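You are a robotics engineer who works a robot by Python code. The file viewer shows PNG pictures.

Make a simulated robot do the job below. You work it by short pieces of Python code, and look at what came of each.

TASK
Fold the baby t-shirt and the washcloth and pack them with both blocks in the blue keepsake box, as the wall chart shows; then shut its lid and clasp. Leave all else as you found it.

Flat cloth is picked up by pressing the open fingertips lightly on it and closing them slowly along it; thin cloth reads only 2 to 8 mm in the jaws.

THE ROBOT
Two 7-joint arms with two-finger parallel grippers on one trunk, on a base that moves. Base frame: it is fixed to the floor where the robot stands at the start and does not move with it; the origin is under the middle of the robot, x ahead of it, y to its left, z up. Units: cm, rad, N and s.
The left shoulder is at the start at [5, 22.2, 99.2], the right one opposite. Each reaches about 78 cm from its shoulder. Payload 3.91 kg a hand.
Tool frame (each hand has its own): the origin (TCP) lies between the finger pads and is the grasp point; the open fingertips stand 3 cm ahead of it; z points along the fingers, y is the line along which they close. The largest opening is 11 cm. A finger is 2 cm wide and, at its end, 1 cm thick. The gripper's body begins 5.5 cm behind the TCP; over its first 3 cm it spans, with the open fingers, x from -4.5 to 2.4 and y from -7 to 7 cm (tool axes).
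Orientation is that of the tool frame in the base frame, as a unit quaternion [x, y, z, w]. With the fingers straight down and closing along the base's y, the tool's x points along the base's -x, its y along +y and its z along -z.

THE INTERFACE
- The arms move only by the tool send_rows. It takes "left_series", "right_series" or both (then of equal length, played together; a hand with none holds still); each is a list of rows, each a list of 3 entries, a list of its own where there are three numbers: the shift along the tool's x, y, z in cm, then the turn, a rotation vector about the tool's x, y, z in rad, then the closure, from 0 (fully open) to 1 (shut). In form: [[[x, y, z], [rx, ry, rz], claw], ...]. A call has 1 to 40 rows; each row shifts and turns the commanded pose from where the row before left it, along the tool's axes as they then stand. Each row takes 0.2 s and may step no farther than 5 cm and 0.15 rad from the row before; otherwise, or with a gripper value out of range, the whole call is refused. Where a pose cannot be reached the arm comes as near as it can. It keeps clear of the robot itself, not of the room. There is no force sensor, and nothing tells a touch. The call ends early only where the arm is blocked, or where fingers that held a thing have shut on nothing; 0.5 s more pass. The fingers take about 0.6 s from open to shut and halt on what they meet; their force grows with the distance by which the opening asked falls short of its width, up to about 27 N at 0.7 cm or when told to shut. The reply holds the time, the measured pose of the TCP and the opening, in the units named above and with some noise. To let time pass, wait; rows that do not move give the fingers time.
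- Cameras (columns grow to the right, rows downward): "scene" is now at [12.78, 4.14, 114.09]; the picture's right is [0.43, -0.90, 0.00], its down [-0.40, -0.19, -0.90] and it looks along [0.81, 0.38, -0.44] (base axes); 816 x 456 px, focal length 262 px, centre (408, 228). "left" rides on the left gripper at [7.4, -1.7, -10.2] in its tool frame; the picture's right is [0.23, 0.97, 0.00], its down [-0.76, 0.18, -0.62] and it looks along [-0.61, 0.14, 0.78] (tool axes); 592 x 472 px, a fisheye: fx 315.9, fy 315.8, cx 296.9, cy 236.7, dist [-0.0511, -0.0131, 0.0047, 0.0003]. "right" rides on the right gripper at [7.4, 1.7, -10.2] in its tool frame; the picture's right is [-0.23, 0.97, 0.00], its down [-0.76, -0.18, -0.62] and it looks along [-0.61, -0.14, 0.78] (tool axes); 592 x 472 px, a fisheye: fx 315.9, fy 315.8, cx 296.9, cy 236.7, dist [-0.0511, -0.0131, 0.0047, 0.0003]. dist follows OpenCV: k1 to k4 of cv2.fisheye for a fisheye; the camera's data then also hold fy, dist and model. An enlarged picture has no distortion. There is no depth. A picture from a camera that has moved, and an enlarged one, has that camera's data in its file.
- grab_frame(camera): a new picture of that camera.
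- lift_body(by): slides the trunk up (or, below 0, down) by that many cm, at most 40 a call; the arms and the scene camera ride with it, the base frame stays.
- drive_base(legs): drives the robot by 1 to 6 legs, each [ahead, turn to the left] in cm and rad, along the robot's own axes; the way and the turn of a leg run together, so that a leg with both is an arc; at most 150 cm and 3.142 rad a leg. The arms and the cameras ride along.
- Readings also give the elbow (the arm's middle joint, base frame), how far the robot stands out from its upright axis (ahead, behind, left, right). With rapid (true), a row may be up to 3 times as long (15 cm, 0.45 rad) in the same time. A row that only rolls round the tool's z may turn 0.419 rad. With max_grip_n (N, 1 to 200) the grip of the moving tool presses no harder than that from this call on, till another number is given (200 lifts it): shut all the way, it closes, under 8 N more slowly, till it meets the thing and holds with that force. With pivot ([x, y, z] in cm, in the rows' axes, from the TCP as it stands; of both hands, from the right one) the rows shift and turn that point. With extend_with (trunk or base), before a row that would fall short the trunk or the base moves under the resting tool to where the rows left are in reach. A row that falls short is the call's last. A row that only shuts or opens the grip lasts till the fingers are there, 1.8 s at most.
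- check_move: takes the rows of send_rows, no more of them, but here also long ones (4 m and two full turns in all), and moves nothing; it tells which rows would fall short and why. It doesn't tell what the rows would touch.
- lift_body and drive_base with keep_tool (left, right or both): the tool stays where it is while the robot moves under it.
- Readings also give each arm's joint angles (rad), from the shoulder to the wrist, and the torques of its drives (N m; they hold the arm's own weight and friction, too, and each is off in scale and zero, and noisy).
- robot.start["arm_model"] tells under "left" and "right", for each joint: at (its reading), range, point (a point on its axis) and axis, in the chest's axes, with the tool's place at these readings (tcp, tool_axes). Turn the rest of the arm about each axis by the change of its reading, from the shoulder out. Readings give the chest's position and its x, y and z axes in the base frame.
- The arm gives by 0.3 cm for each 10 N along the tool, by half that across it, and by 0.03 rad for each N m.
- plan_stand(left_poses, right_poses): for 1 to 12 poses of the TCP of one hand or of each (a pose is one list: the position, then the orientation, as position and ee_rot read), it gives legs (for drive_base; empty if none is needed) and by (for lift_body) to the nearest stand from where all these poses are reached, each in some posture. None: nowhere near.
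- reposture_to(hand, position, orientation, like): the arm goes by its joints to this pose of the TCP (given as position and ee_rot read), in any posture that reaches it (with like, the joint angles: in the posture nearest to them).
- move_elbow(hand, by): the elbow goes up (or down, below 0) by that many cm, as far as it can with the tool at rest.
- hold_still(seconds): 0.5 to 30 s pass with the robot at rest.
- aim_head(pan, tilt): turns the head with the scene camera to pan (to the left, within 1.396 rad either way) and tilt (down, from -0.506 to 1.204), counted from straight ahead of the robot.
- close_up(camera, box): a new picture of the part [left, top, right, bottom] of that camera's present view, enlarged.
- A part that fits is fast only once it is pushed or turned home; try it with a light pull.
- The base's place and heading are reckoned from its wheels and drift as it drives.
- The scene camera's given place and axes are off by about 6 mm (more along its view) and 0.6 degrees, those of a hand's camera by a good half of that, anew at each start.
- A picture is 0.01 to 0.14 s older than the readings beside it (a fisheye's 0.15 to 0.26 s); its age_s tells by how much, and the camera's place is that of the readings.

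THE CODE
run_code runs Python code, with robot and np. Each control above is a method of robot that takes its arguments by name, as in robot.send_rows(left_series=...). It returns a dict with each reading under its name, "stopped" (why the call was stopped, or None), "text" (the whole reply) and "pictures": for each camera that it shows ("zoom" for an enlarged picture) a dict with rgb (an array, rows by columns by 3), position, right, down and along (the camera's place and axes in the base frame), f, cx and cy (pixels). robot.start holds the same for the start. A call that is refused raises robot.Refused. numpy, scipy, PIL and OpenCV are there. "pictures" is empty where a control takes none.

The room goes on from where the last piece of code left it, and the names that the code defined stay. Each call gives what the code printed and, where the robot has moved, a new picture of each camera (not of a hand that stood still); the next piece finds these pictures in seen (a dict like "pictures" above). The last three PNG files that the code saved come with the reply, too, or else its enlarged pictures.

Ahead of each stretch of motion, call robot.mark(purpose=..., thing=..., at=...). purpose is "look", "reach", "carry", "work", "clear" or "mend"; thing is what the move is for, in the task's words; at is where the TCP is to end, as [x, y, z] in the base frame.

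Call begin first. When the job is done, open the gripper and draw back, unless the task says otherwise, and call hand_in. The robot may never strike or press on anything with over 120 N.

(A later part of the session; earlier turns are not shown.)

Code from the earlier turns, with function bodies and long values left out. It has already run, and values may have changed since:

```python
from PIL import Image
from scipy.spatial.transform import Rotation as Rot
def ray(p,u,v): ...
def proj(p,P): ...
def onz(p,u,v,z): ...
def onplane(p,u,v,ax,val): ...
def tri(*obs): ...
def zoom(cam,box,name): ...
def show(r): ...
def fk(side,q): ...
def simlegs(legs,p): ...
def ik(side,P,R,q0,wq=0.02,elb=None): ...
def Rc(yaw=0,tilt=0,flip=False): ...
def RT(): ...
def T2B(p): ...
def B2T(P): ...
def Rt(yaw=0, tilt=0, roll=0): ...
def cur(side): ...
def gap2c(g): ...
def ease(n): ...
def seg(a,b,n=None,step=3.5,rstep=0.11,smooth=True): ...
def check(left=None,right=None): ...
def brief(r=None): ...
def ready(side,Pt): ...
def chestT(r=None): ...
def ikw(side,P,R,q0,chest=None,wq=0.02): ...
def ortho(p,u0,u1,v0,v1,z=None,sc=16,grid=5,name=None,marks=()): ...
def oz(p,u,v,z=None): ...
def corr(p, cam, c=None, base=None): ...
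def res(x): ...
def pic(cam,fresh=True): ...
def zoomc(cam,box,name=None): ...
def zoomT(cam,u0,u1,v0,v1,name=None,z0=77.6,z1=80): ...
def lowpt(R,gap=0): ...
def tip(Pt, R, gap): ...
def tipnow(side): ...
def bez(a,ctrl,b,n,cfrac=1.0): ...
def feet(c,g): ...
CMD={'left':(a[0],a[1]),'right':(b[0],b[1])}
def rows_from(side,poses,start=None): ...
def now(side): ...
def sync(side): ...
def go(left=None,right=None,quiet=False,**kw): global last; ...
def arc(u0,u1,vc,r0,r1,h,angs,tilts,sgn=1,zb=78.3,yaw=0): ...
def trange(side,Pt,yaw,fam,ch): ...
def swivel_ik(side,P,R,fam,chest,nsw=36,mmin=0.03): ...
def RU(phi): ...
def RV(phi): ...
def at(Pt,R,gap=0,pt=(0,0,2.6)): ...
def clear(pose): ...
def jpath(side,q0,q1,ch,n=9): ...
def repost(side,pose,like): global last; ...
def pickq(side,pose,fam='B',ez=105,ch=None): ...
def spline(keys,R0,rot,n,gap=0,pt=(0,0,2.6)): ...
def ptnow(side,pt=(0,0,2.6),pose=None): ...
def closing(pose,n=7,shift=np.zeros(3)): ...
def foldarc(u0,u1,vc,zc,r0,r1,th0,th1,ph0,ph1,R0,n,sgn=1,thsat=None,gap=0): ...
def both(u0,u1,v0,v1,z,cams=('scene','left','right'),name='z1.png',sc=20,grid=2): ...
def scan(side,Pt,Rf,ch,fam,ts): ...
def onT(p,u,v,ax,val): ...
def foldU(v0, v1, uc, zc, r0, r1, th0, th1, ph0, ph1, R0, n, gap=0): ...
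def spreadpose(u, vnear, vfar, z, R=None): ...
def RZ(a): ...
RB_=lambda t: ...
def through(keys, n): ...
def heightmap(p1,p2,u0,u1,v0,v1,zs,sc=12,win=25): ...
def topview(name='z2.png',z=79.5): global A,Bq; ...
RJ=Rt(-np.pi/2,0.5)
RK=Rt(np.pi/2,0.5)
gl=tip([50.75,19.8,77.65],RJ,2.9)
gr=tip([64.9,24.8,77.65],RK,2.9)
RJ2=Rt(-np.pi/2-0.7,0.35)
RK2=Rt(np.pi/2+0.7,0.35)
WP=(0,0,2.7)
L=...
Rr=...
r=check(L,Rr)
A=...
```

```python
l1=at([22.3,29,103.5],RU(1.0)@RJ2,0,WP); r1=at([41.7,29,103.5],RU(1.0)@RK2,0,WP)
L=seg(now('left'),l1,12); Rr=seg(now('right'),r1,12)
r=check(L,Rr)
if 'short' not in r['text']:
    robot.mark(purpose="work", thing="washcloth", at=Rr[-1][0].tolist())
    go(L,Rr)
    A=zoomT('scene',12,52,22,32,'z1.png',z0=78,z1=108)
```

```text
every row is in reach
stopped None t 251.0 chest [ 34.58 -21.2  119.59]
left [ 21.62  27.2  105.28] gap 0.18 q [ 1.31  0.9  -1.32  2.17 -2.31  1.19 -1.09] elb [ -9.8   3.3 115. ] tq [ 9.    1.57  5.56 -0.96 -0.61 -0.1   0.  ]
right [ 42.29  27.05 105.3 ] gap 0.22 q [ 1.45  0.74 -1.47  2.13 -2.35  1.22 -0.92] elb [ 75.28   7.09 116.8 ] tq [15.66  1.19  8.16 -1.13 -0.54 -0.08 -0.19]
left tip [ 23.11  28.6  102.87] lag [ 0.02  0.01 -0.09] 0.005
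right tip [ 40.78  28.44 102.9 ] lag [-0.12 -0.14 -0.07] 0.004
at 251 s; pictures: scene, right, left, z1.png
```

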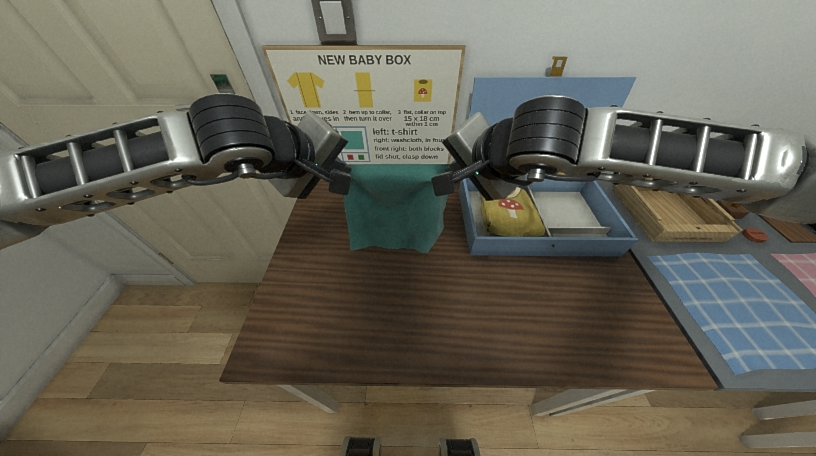

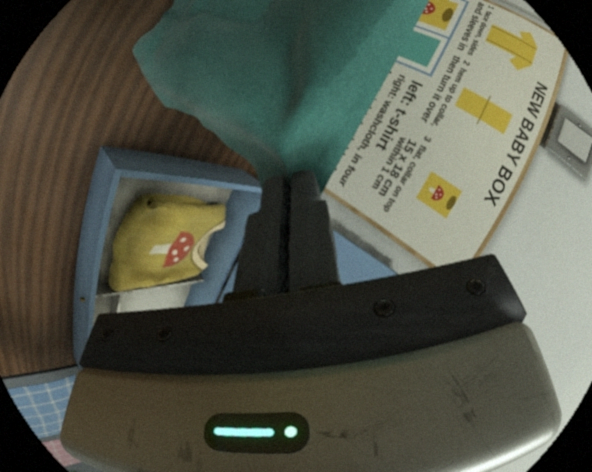

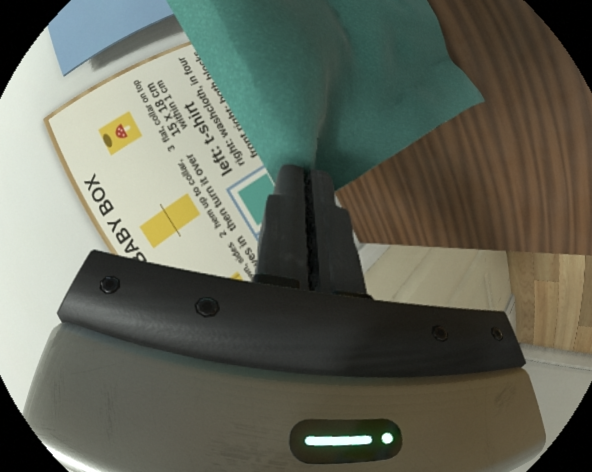

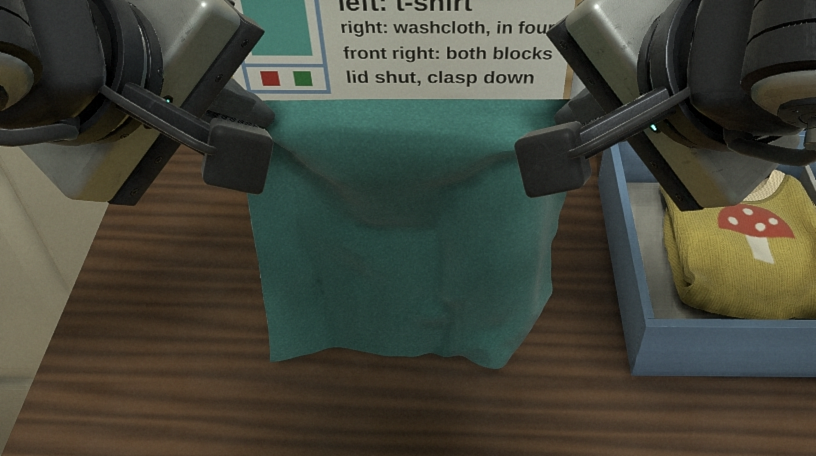

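```python
pl=pic('left'); pr=pic('right')
for n,ob in dict(BL=[(A,271,361),(pl,484,100)],low=[(A,502,368),(pr,135,50)],BR=[(A,552,293),(pr,160,105)],BR2=[(A,552,293),(pr,215,135)]).items():
    X,e=tri(*ob); print(n,B2T(X),e)
print(onT(A,400,99,1,30),onT(A,400,99,1,29))
```

```text
BL [20.16 27.06 81.36] [0.22, 0.22]
low [38.04 27.47 80.02] [0.14, 0.14]
BR [41.82 30.01 86.2 ] [0.05, 0.05]
BR2 [54.94 93.63 16.36] [2.54, 2.54]
[ 31.06  30.   103.74] [ 31.14  29.   104.44]
at 252 s; pictures: none, as the robot has not moved
```

```python
def pair(v,z,ph,sp=19.5,uc=32.0):
    return at([uc-sp/2,v,z],RU(ph)@RJ2,0,WP),at([uc+sp/2,v,z],RU(ph)@RK2,0,WP)
ks=[pair(27.5,101,1.0),pair(21,95.5,0.95),pair(13.5,90.5,0.8)]
L=through([now('left')]+[k[0] for k in ks],16); Rr=through([now('right')]+[k[1] for k in ks],16)
r=check(L,Rr)
if 'short' not in r['text']:
    robot.mark(purpose="work", thing="washcloth", at=Rr[-1][0].tolist())
    go(L,Rr)
    A=zoomT('scene',12,52,10,34,'z1.png',z0=78,z1=92)
```

```text
every row is in reach
stopped None t 256.3 chest [ 34.56 -21.19 119.56]
left [21.58 12.1  92.59] gap 0.18 q [ 0.96  1.02 -1.52  2.5  -2.69  1.24 -0.8 ] elb [-11.93  -2.04 109.7 ] tq [ 6.28  2.45  4.07  1.   -0.52  0.17  0.08]
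right [42.32 11.97 92.61] gap 0.22 q [ 1.14  0.78 -1.7   2.45 -2.7   1.35 -0.6 ] elb [ 76.15   4.39 109.8 ] tq [10.46  1.53  4.98  1.57 -0.55  0.24 -0.16]
left tip [23.09 13.   89.96] lag [ 0.04  0.   -0.1 ] 0.007
right tip [40.8  12.86 89.98] lag [-0.14 -0.12 -0.08] 0.007
at 256 s; pictures: scene, right, left, z1.png
```

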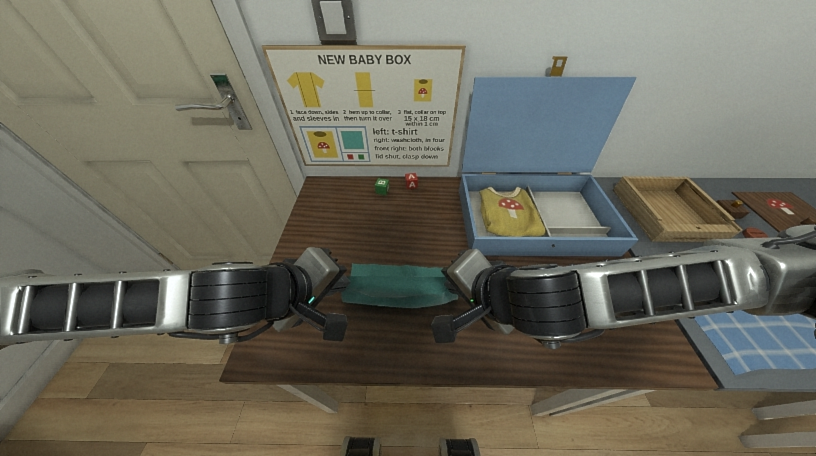

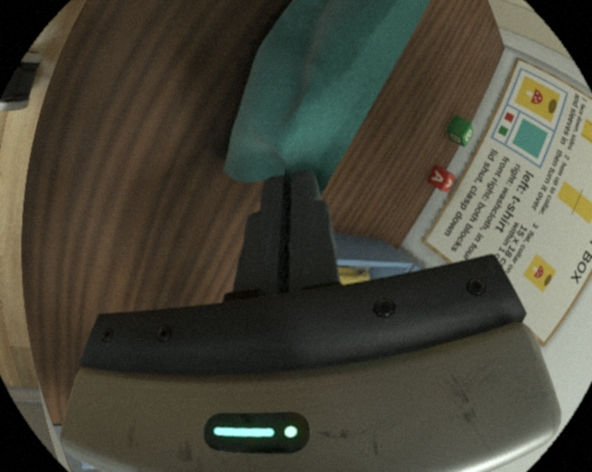

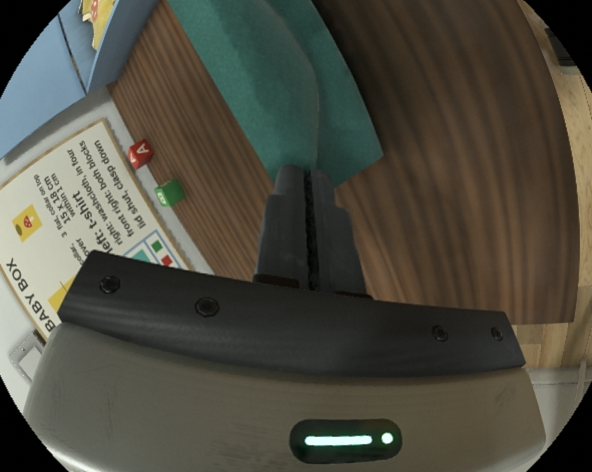

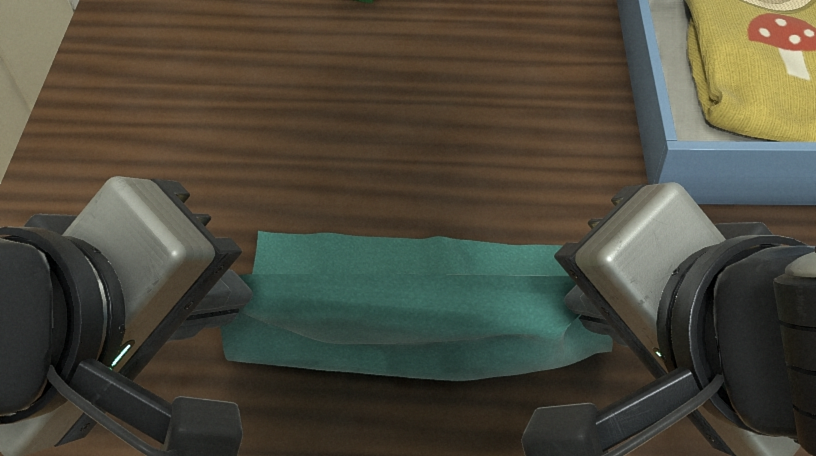

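```python
import inspect
brief()
A=zoomT('scene',12,52,2,36,'wc.png',78,92)
```

```text
stopped None t 256.3 chest [ 34.56 -21.19 119.56]
left [21.58 12.1  92.59] gap 0.18 q [ 0.96  1.02 -1.52  2.5  -2.69  1.24 -0.8 ] elb [-11.93  -2.04 109.7 ] tq [ 6.28  2.45  4.07  1.   -0.52  0.17  0.08]
right [42.32 11.97 92.61] gap 0.22 q [ 1.14  0.78 -1.7   2.45 -2.7   1.35 -0.6 ] elb [ 76.15   4.39 109.8 ] tq [10.46  1.53  4.98  1.57 -0.55  0.24 -0.16]
at 256 s; pictures: wc.png
```

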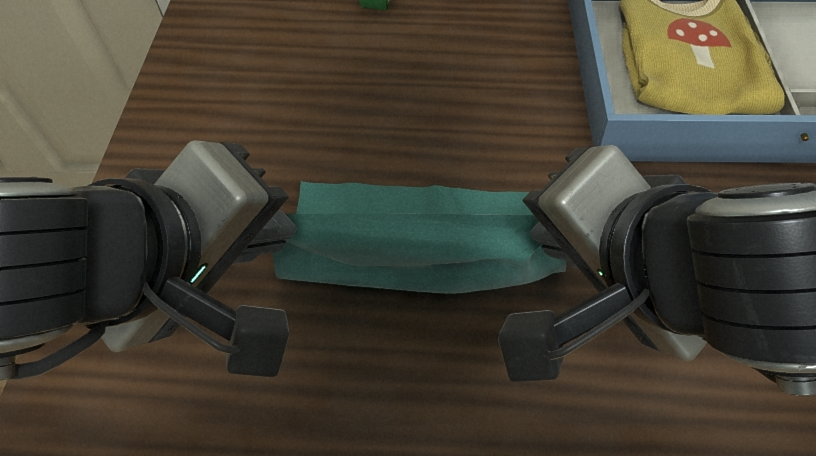

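```python
A=zoomT('scene',17,48,8,30,'wc.png',78,84)
ortho(A,16,50,4,32,z=78.1,sc=24,grid=2,name='z1.png')
L=pic('left'); Rr=pic('right')
Image.fromarray(np.hstack([L['rgb'],Rr['rgb']])).save('z2.png')
print(B2T(L['position']),B2T(Rr['position']),B2T(A['position']))
print(ptnow('left',WP),ptnow('right',WP))
print(RT().T@RJ2, RT().T@RK2)
```

```text
[ 25.42   3.15 100.07] [ 38.48   2.88 100.38] [ 34.35  -9.62 131.6 ]
[22.25 13.5  90.5 ] [41.75 13.5  90.5 ]
[[ 0.72 -0.64  0.26]
 [-0.61 -0.76 -0.22]
 [ 0.34  0.   -0.94]] [[-0.72 -0.64 -0.26]
 [-0.61  0.76 -0.22]
 [ 0.34  0.   -0.94]]
at 256 s; pictures: wc.png, z1.png, z2.png
```

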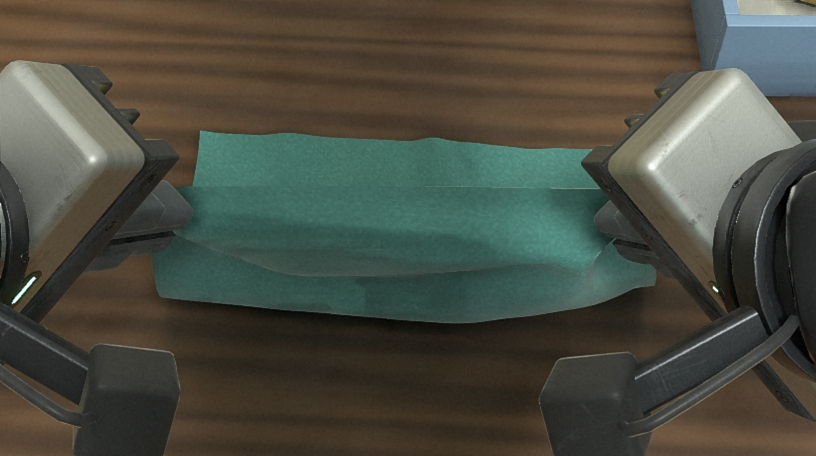

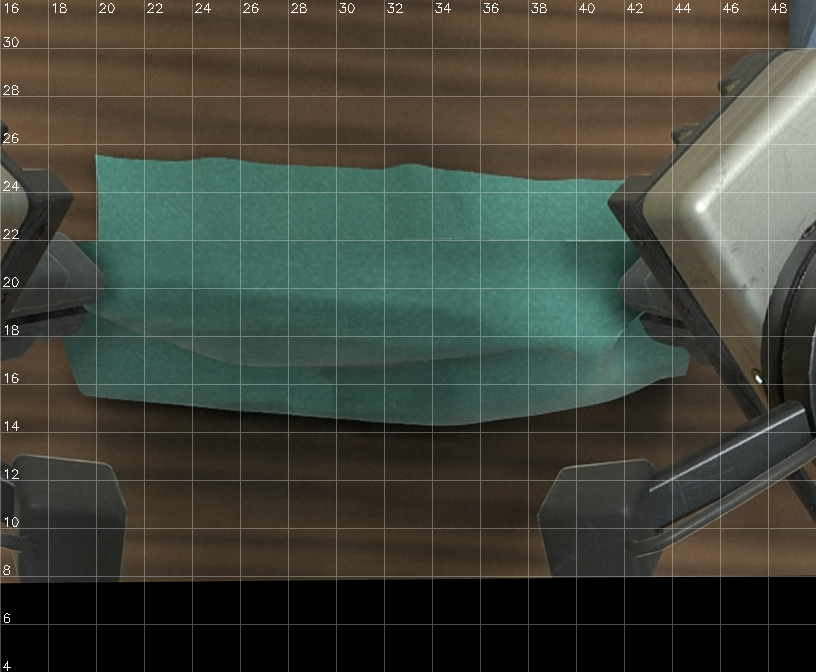

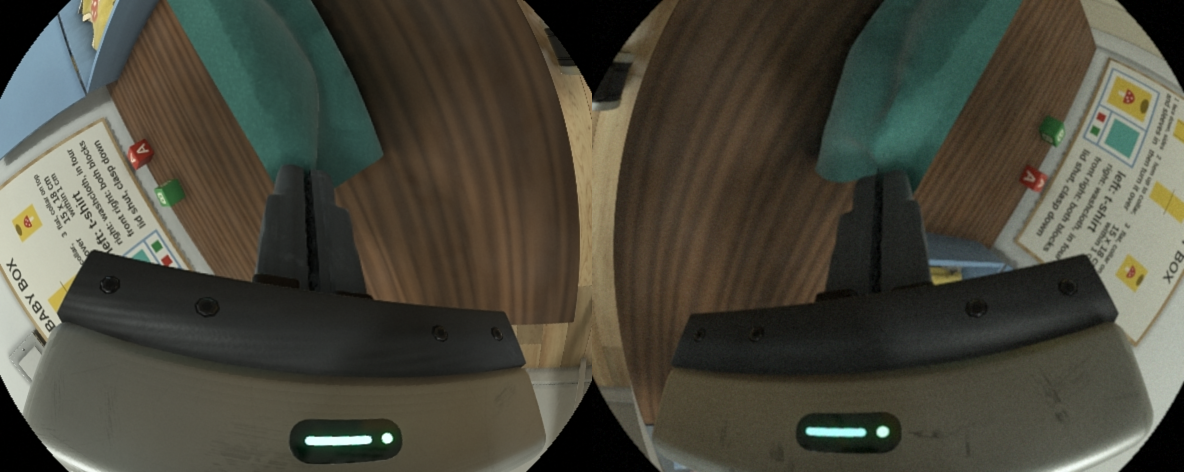

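```python
def pair2(v,z,ph,sp=19.5,uc=32.0,yaw=0.):
    d=np.array([np.cos(yaw),np.sin(yaw),0])*sp/2; c=np.array([uc,v,z])
    return at(c-d,RZ(yaw)@RU(ph)@RJ2,0,WP),at(c+d,RZ(yaw)@RU(ph)@RK2,0,WP)
keys=[pair2(13.5,90.5,0.8),pair2(17.3,87.6,0.55,yaw=-0.02),pair2(20.6,84,0.25,yaw=-0.04),pair2(22.4,81.0,0.05,yaw=-0.045)]
Ls=through([k[0] for k in keys],16); Rs=through([k[1] for k in keys],16)
print(check(Ls,Rs))
robot.mark(purpose='work',thing='washcloth (first fold)',at=list(map(float,Rs[-1][0])))
go(Ls,Rs)
A=zoomT('scene',17,48,8,30,'wc.png',78,84)
ortho(A,16,50,4,32,z=78.1,sc=24,grid=2,name='z1.png')
L=pic('left'); Rr=pic('right')
Image.fromarray(np.hstack([L['rgb'],Rr['rgb']])).save('z2.png')
```

```text
every row is in reach
{'stopped': None, 'text': 'every row is in reach', 'every row is in reach': '', 'pictures': {}}
stopped None t 260.0 chest [ 34.56 -21.2  119.57]
left [21.64 23.31 83.51] gap 0.18 q [ 1.12  0.6  -1.48  1.43 -1.59  1.29 -1.56] elb [ -2.91   6.91 108.49] tq [11.17  2.09  4.84  0.1  -0.12  0.16  0.11]
right [42.34 22.22 83.48] gap 0.22 q [ 1.15  0.52 -1.56  1.46 -1.6   1.22 -1.35] elb [ 69.79   8.38 108.7 ] tq [17.22  1.42  6.55  0.47  0.03  0.3  -0.08]
left tip [21.72 23.4  80.35] lag [ 0.07 -0.03 -0.05] 0.002
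right tip [42.26 22.31 80.32] lag [-0.13 -0.18 -0.08] 0.011
at 260 s; pictures: scene, right, left, wc.png, z1.png, z2.png
```

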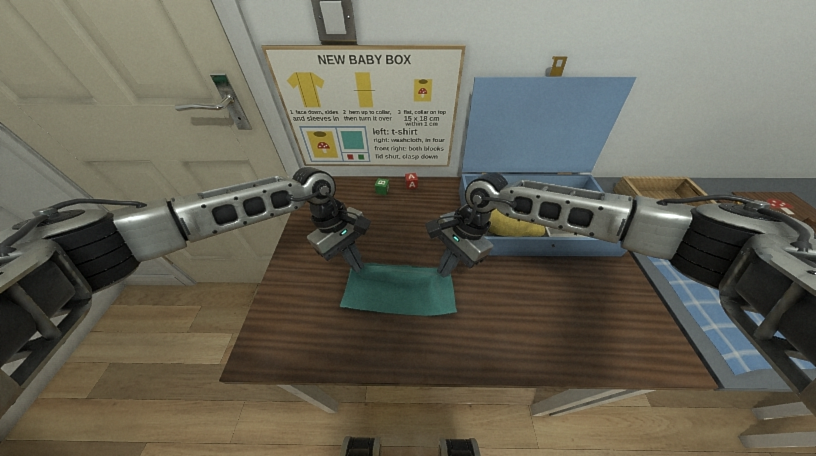

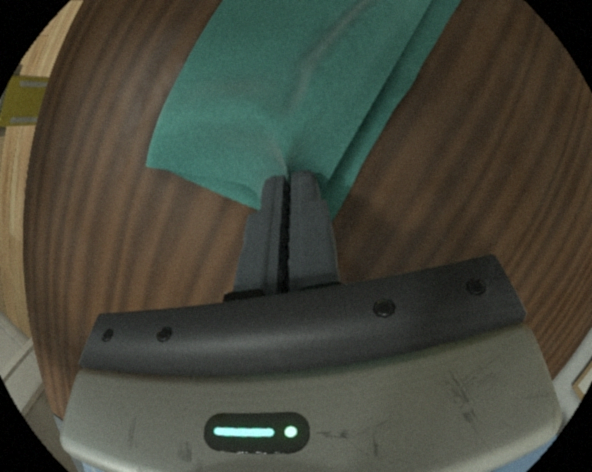

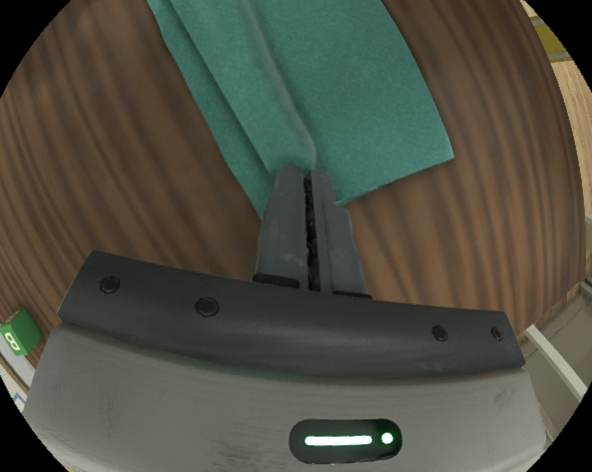

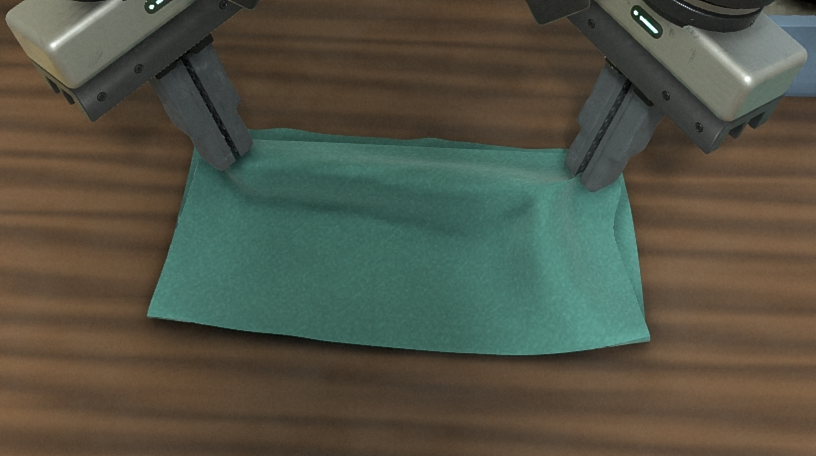

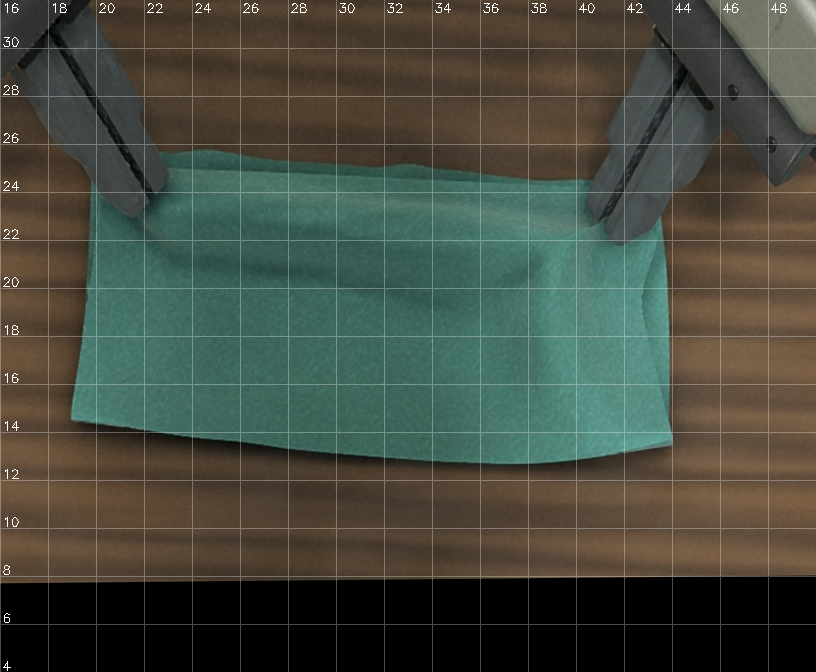

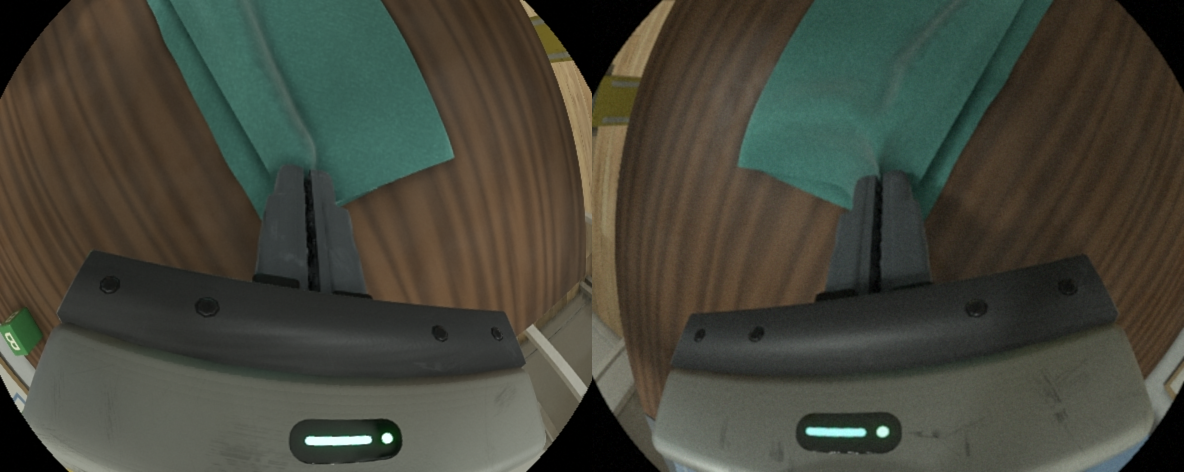

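```python
for sd in ('left','right'):
    print(sd,[ (round(j['range'][0],2),round(j['range'][1],2)) for j in robot.start['arm_model'][sd]['joints']] if 'joints' in robot.start['arm_model'][sd] else robot.start['arm_model'][sd].keys())
RLf=RZ(-0.045)@RJ2; RRf=RZ(-0.045)@RK2
tl=tipnow('left'); tr=tipnow('right'); print(tl,tr)
```

```text
left dict_keys(['at', 'range', 'point', 'axis', 'slides', 'tcp', 'tool_axes'])
right dict_keys(['at', 'range', 'point', 'axis', 'slides', 'tcp', 'tool_axes'])
[21.72 23.4  80.35] [42.26 22.31 80.32]
at 260 s; pictures: none, as the robot has not moved
```

```python
def atz(u,v,R,ztip,gap=0,pt=WP):
    P,R,c=at([u,v,80],R,gap,pt)
    z=clear((P,R,c)); xe=-1. if R[2,0]>0.02 else (1. if R[2,0]<-0.02 else 0.)
    zt=(P+R@np.array([xe,0,3.]))[2]
    return (P+np.array([0,0,ztip-zt]),R,c)
l1=atz(22.2,24.1,RLf,78.1); r1=atz(41.8,23.0,RRf,78.1)
l2=(l1[0],l1[1],gap2c(2.6)); r2=(r1[0],r1[1],gap2c(2.6))
up=np.array([0,0,4.])
Ls=bez(now('left'),[l1[0]+[0,0,1.2]],l1,5)+seg(l1,l2,5,smooth=False)+[l2]+seg(l2,(l2[0]+up,l2[1],l2[2]),3)
Rs=bez(now('right'),[r1[0]+[0,0,1.2]],r1,5)+seg(r1,r2,5,smooth=False)+[r2]+seg(r2,(r2[0]+up,r2[1],r2[2]),3)
check(Ls,Rs)
robot.mark(purpose='work',thing='washcloth (first fold)',at=list(map(float,r1[0])))
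go(Ls[:11],Rs[:11])
robot.mark(purpose='clear',thing='washcloth',at=list(map(float,Rs[-1][0])))
go(Ls[11:],Rs[11:])
A=zoomT('scene',17,48,8,30,'wc.png',78,84)
ortho(A,16,50,8,32,z=78.2,sc=24,grid=2,name='z1.png')
print(robot.start['arm_model']['right']['range'])
```

```text
every row is in reach
stopped None t 262.3 chest [ 34.57 -21.24 119.57]
left [21.5  24.82 81.39] gap 2.56 q [ 1.1   0.52 -1.48  1.24 -1.55  1.31 -1.67] elb [ -0.71   7.69 107.49] tq [ 9.56  1.38  3.46  0.05 -0.02  0.2   0.03]
right [42.44 23.5  81.39] gap 2.56 q [ 1.12  0.46 -1.55  1.31 -1.56  1.23 -1.44] elb [ 68.1    8.8  107.59] tq [14.7   0.63  4.66  0.24  0.15  0.31 -0.18]
left tip [21.58 24.76 78.23] lag [-0.02  0.09  0.13] 0.005
right tip [42.35 23.46 78.23] lag [-0.1  -0.07  0.13] 0.006
stopped None t 263.4 chest [ 34.56 -21.19 119.58]
left [21.47 24.71 85.23] gap 2.59 q [ 1.15  0.56 -1.46  1.34 -1.53  1.38 -1.6 ] elb [ -1.84   7.8  109.1 ] tq [11.89  0.25  5.26 -0.14  0.36  0.07 -0.05]
right [42.45 23.44 85.2 ] gap 2.59 q [ 1.2   0.5  -1.56  1.4  -1.52  1.27 -1.38] elb [ 69.14   9.18 109.7 ] tq [16.96  0.65  7.7   0.5   0.25  0.04 -0.17]
left tip [21.55 24.65 82.07] lag [-0.05 -0.02 -0.03] 0.003
right tip [42.37 23.39 82.04] lag [-0.09 -0.13 -0.06] 0.004
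[[-1.15192, 2.96706], [-0.40143, 2.56563], [-2.56563, 2.56563], [0.03491, 2.51327], [-2.86234, 2.86234], [-2.00713, 2.00713], [-3.00197, 3.00197]]
at 263 s; pictures: scene, right, left, wc.png, z1.png
```

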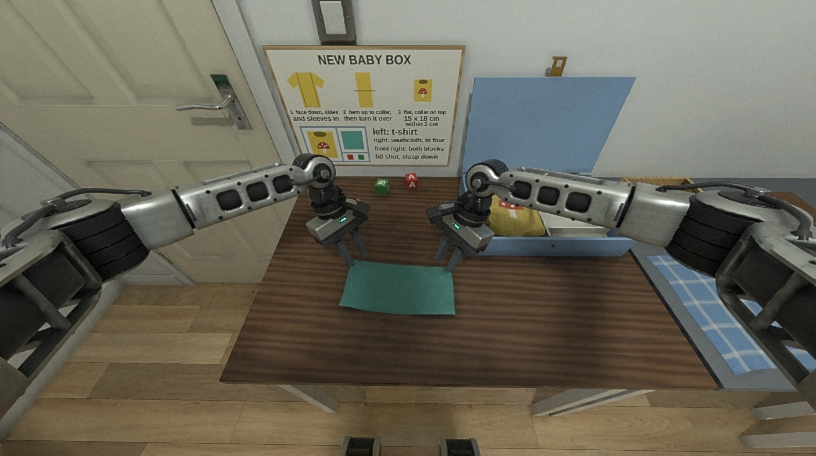

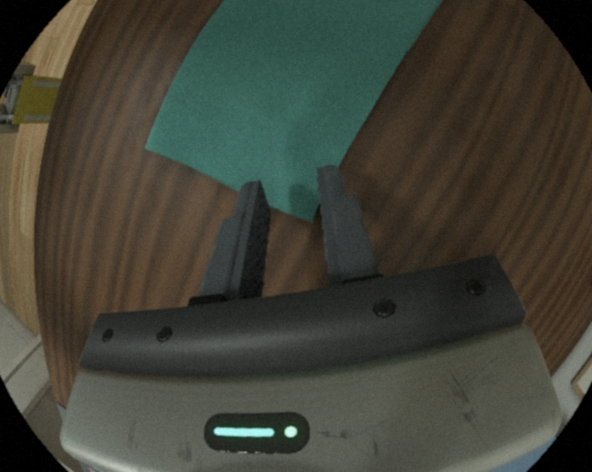

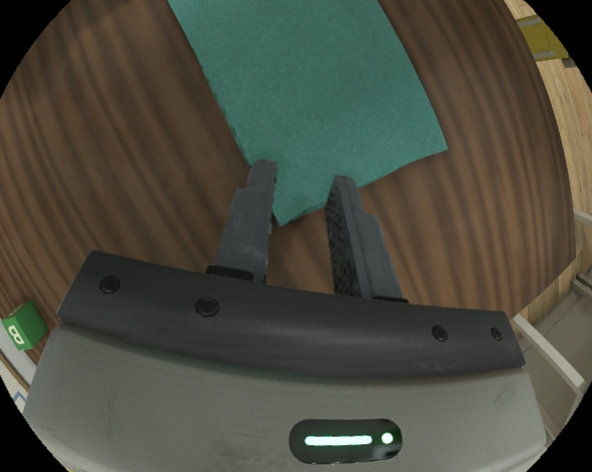

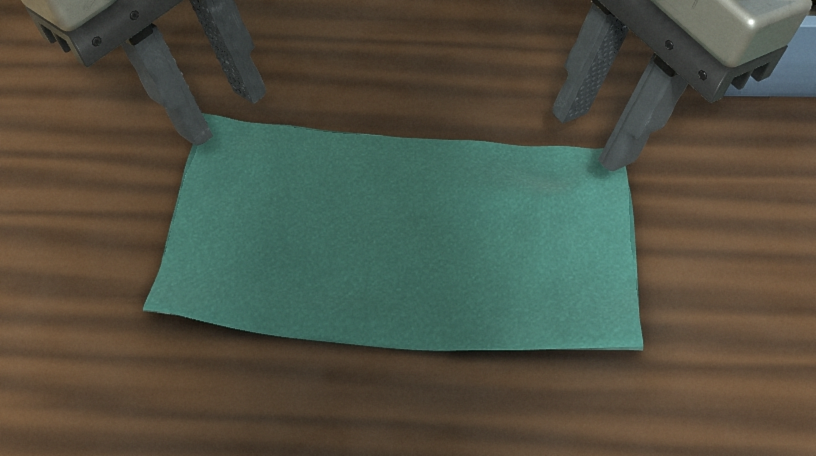

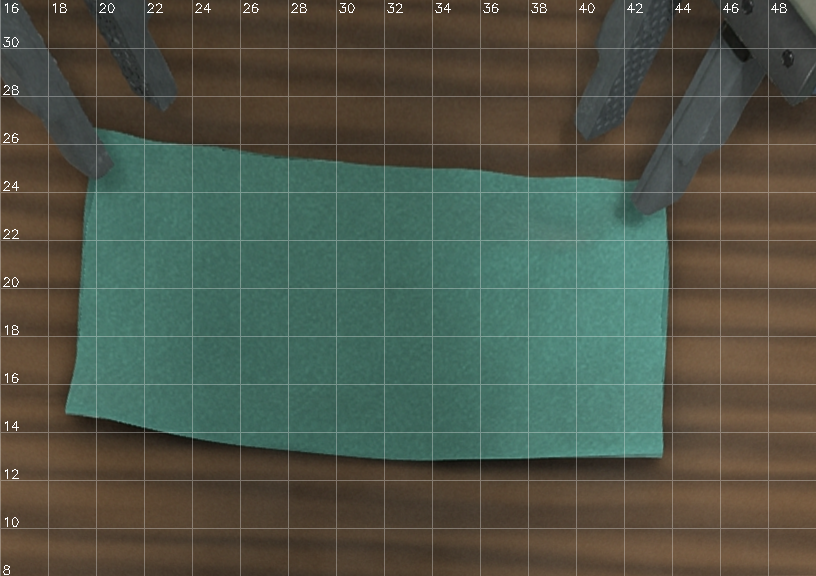

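```python
yw=-0.075
RN=Rt(yw,0.5,np.pi); RF=Rt(yw,-0.15,0)
pl=tip([31.2,14.8,80.0],RN,3.0); pr=tip([31.85,23.4,80.0],RF,3.0)
a=now('right'); b=now('left')
mr=tip([39,24.5,83.5],Rt(yw+0.5,-0.1,0),3.0)
Rs=through([a,mr,pr],22)
Ls=bez(b,[b[0]+RT()@[2,-7,1.5],pl[0]+RT()@[-3,-1,2.5]],pl,22)
r=check(Ls,Rs)
for sd,p in(('left',pl),('right',pr)): print(sd,pickq(sd,p,1,108))
print(max(np.linalg.norm(r_[1]) for r_ in rows_from('right',Rs)))
```

```text
every row is in reach
left (np.float64(0.48442784999656396), array([ 1.18,  0.37, -1.93,  2.03,  0.5 , -1.42,  1.82]), array([  3.19,   9.71, 108.06]))
right (np.float64(0.45530868448471656), array([ 1.18,  0.05, -1.58,  1.12,  1.37, -1.43, -1.98]), array([ 56.32,  11.4 , 108.13]))
0.1674487657391726
at 263 s; pictures: scene
```

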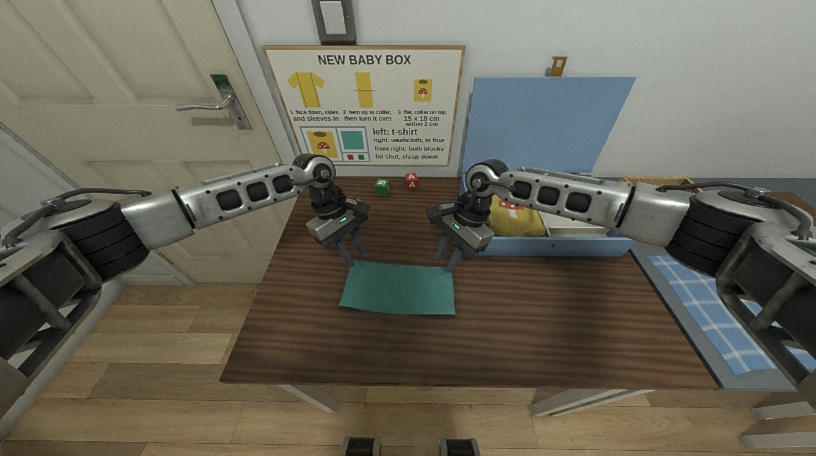

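```python
Rs=through([a,mr,pr],26)
Ls=bez(b,[b[0]+RT()@[2,-7,1.5],pl[0]+RT()@[-3,-1,2.5]],pl,26)
print(max(np.linalg.norm(r_[1]) for r_ in rows_from('right',Rs)))
for sd,p in(('left',pl),('right',pr)): print(sd,pickq(sd,p,'A',108))
print(min(clear(p)[0] for p in Ls+Rs))
robot.mark(purpose='reach',thing='washcloth (second fold)',at=list(map(float,pr[0])))
go(Ls,Rs)
both(16,48,8,30,78.2,name='z1.png',sc=16)
```

```text
0.1421141195947678
left (np.float64(0.22313338799901183), array([ 1.18,  0.37, -1.93,  2.03, -2.64,  1.42, -1.32]), array([  3.19,   9.71, 108.06]))
right (np.float64(0.45530868448471656), array([ 1.18,  0.05, -1.58,  1.12, -1.78,  1.43,  1.16]), array([ 56.32,  11.4 , 108.13]))
80.0
stopped None t 268.9 chest [ 34.58 -21.2  119.59]
left [31.2  14.31 83.02] gap 2.88 q [ 1.18  0.37 -1.93  2.02 -2.64  1.42 -1.31] elb [  3.31   9.7  108.  ] tq [ 8.43 -0.5   4.62  1.11 -0.46  0.19  0.06]
right [31.69 22.71 83.04] gap 2.88 q [ 1.18  0.05 -1.59  1.13 -1.77  1.43  1.16] elb [ 56.28  11.45 108.2 ] tq [17.5  -1.47  6.16  0.42  0.05  0.02 -0.15]
left tip [31.24 14.87 79.91] lag [ 0.05  0.07 -0.09] 0.004
right tip [31.72 23.26 79.93] lag [-0.12 -0.15 -0.08] 0.002
at 269 s; pictures: scene, right, left, z1.png
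```

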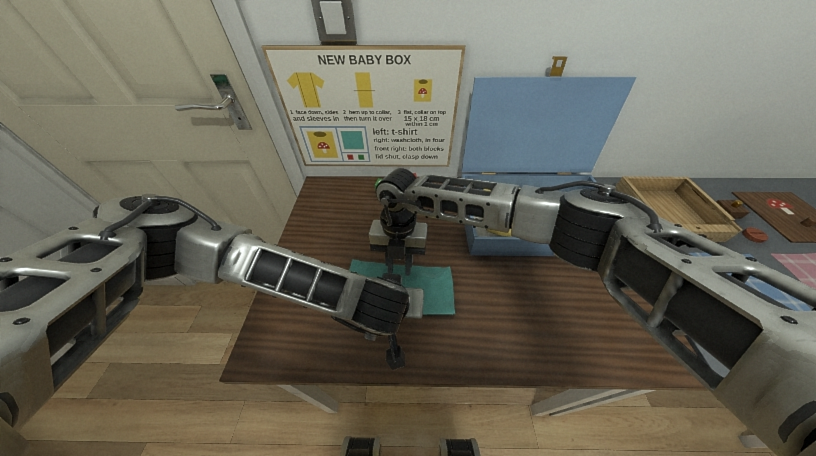

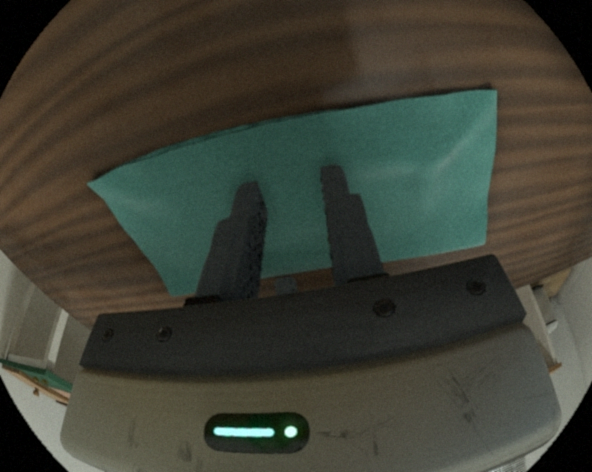

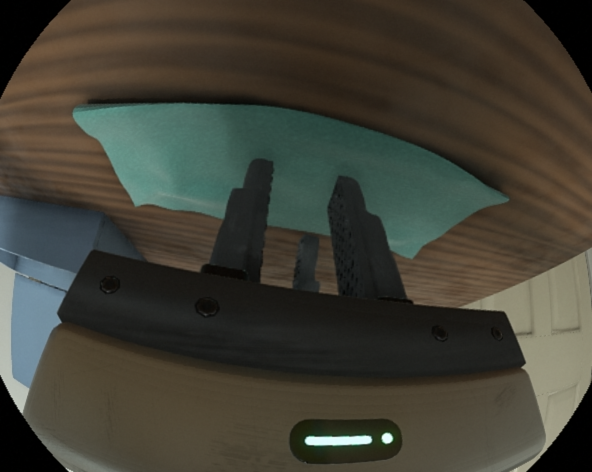

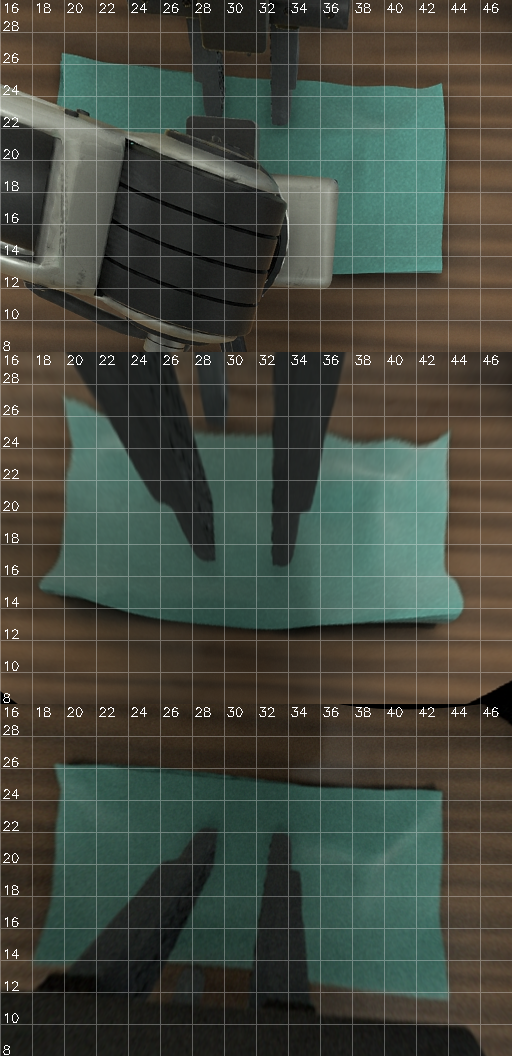

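```python
ql=tip([31.2,14.7,77.8],RN,3.0); qr=tip([31.85,23.4,77.82],RF,3.0)
Ls=seg(now('left'),ql,3)+closing(ql,8); Rs=seg(now('right'),qr,3)+closing(qr,8)
robot.mark(purpose='reach',thing='washcloth (second fold)',at=list(map(float,qr[0])))
go(Ls,Rs)
Image.fromarray(np.hstack([pic('left')['rgb'],pic('right')['rgb']])).save('z2.png')
```

```text
stopped None t 273.3 chest [ 34.57 -21.3  119.59]
left [31.29 14.22 81.28] gap 0.29 q [ 1.14  0.36 -1.96  1.98 -2.7   1.39 -1.3 ] elb [  3.48   9.32 107.  ] tq [ 5.59 -0.7   2.38  0.74  0.47 -0.08  0.04]
right [31.67 22.73 81.29] gap 0.29 q [ 1.15  0.03 -1.6   1.07 -1.79  1.4   1.14] elb [ 55.74  11.05 107.4 ] tq [14.07 -0.44  3.26 -0.52 -0.33 -0.14 -0.15]
left tip [31.36 14.82 78.18] lag [0.13 0.07 0.37] 0.015
right tip [31.71 23.28 78.18] lag [-0.14 -0.13  0.35] 0.005
at 273 s; pictures: scene, right, left, z2.png
```

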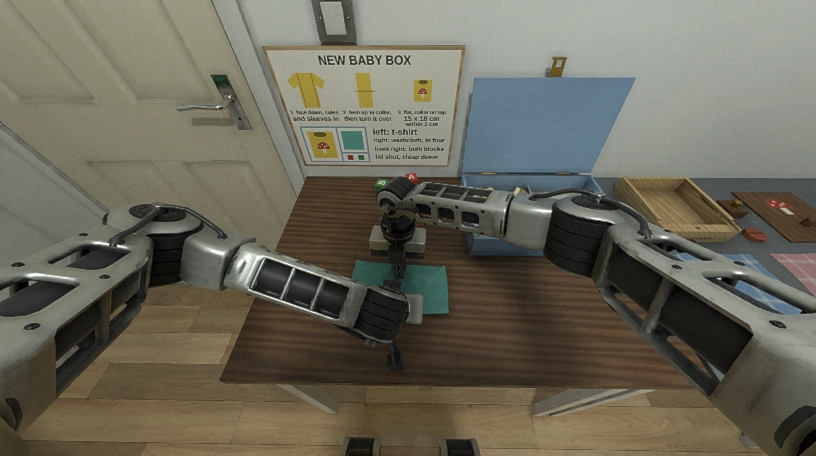

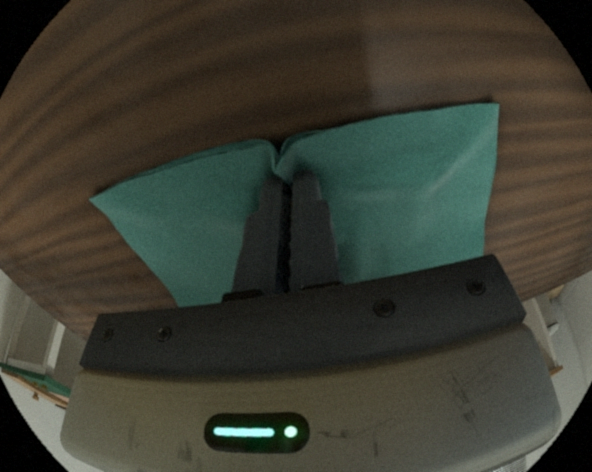

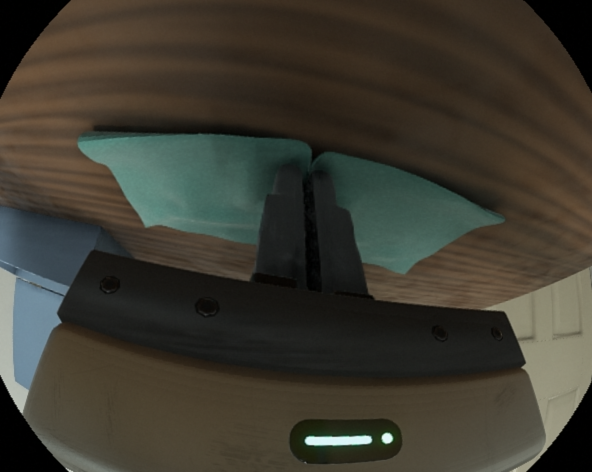

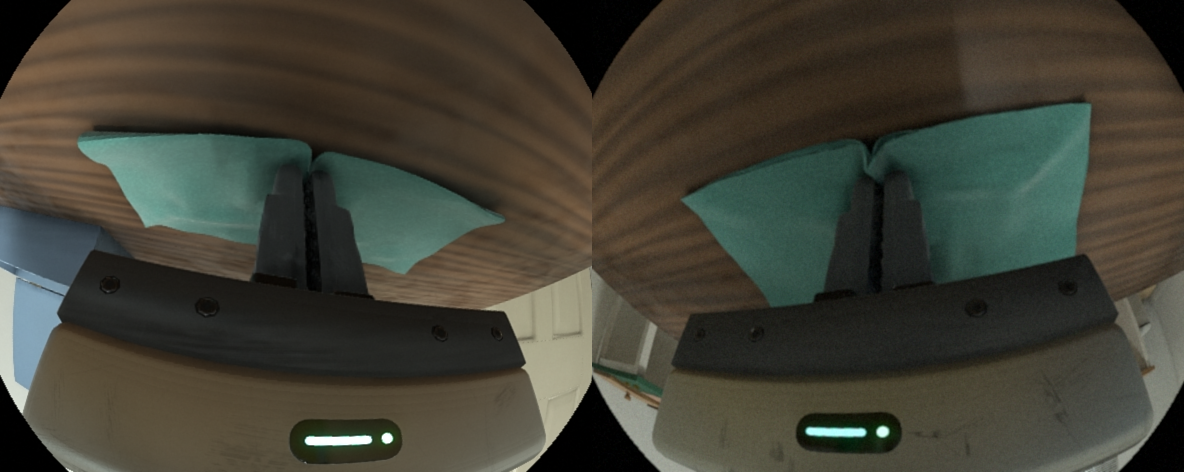

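```python
L0=now('left'); R0_=now('right'); c0=np.array([31.5,19.0,77.8])
def rig(c,ph=0.):
    # rigid move of the two-hand grip: ridge centre to c, pitch about the ridge
    ax=RT()@np.array([np.sin(0.075),np.cos(0.075),0]); Q=Rot.from_rotvec(ax*ph).as_matrix()
    return [(T2B(c)+Q@(p[0]-T2B(c0)),Q@p[1],1.0) for p in (L0,R0_)]
k1=rig([28.5,17.0,90.6])
print(RT().T@rig([28.5,17,90],0.4)[1][1][:,2])
Ls=bez(L0,[L0[0]+[0,0,5]],k1[0],12); Rs=bez(R0_,[R0_[0]+[0,0,5]],k1[1],12)
kk=[k1,rig([31,17,88.3],0.15),rig([36,17,83.8],0.35),rig([41.5,17,78.8],0.55)]
check(Ls+through([k[0] for k in kk],18),Rs+through([k[1] for k in kk],18))
robot.mark(purpose='work',thing='washcloth (second fold)',at=list(map(float,k1[1][0])))
go(Ls,Rs)
Image.fromarray(np.hstack([pic('left')['rgb'],pic('right')['rgb']])).save('z2.png')
A=zoomT('scene',20,40,8,28,'wc.png',78,92)
```

```text
[-0.4  -0.12 -0.91]
every row is in reach
stopped None t 276.2 chest [ 34.57 -21.2  119.59]
left [28.09 12.15 93.67] gap 0.29 q [ 1.36  0.51 -1.79  2.36 -2.42  1.6  -1.31] elb [ -0.4   10.08 113.6 ] tq [ 8.27 -0.81  4.59  0.19 -0.21  0.09 -0.03]
right [28.74 20.69 93.66] gap 0.29 q [ 1.34  0.04 -1.5   1.3  -1.67  1.61  1.34] elb [ 55.73  12.87 112.9 ] tq [17.89 -0.86  7.48 -0.53 -0.1   0.05 -0.18]
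left tip [28.15 12.73 90.56] lag [-0.06  0.01 -0.04] 0.009
right tip [28.79 21.23 90.55] lag [-0.07 -0.17 -0.08] 0.004
at 277 s; pictures: scene, right, left, z2.png, wc.png
```

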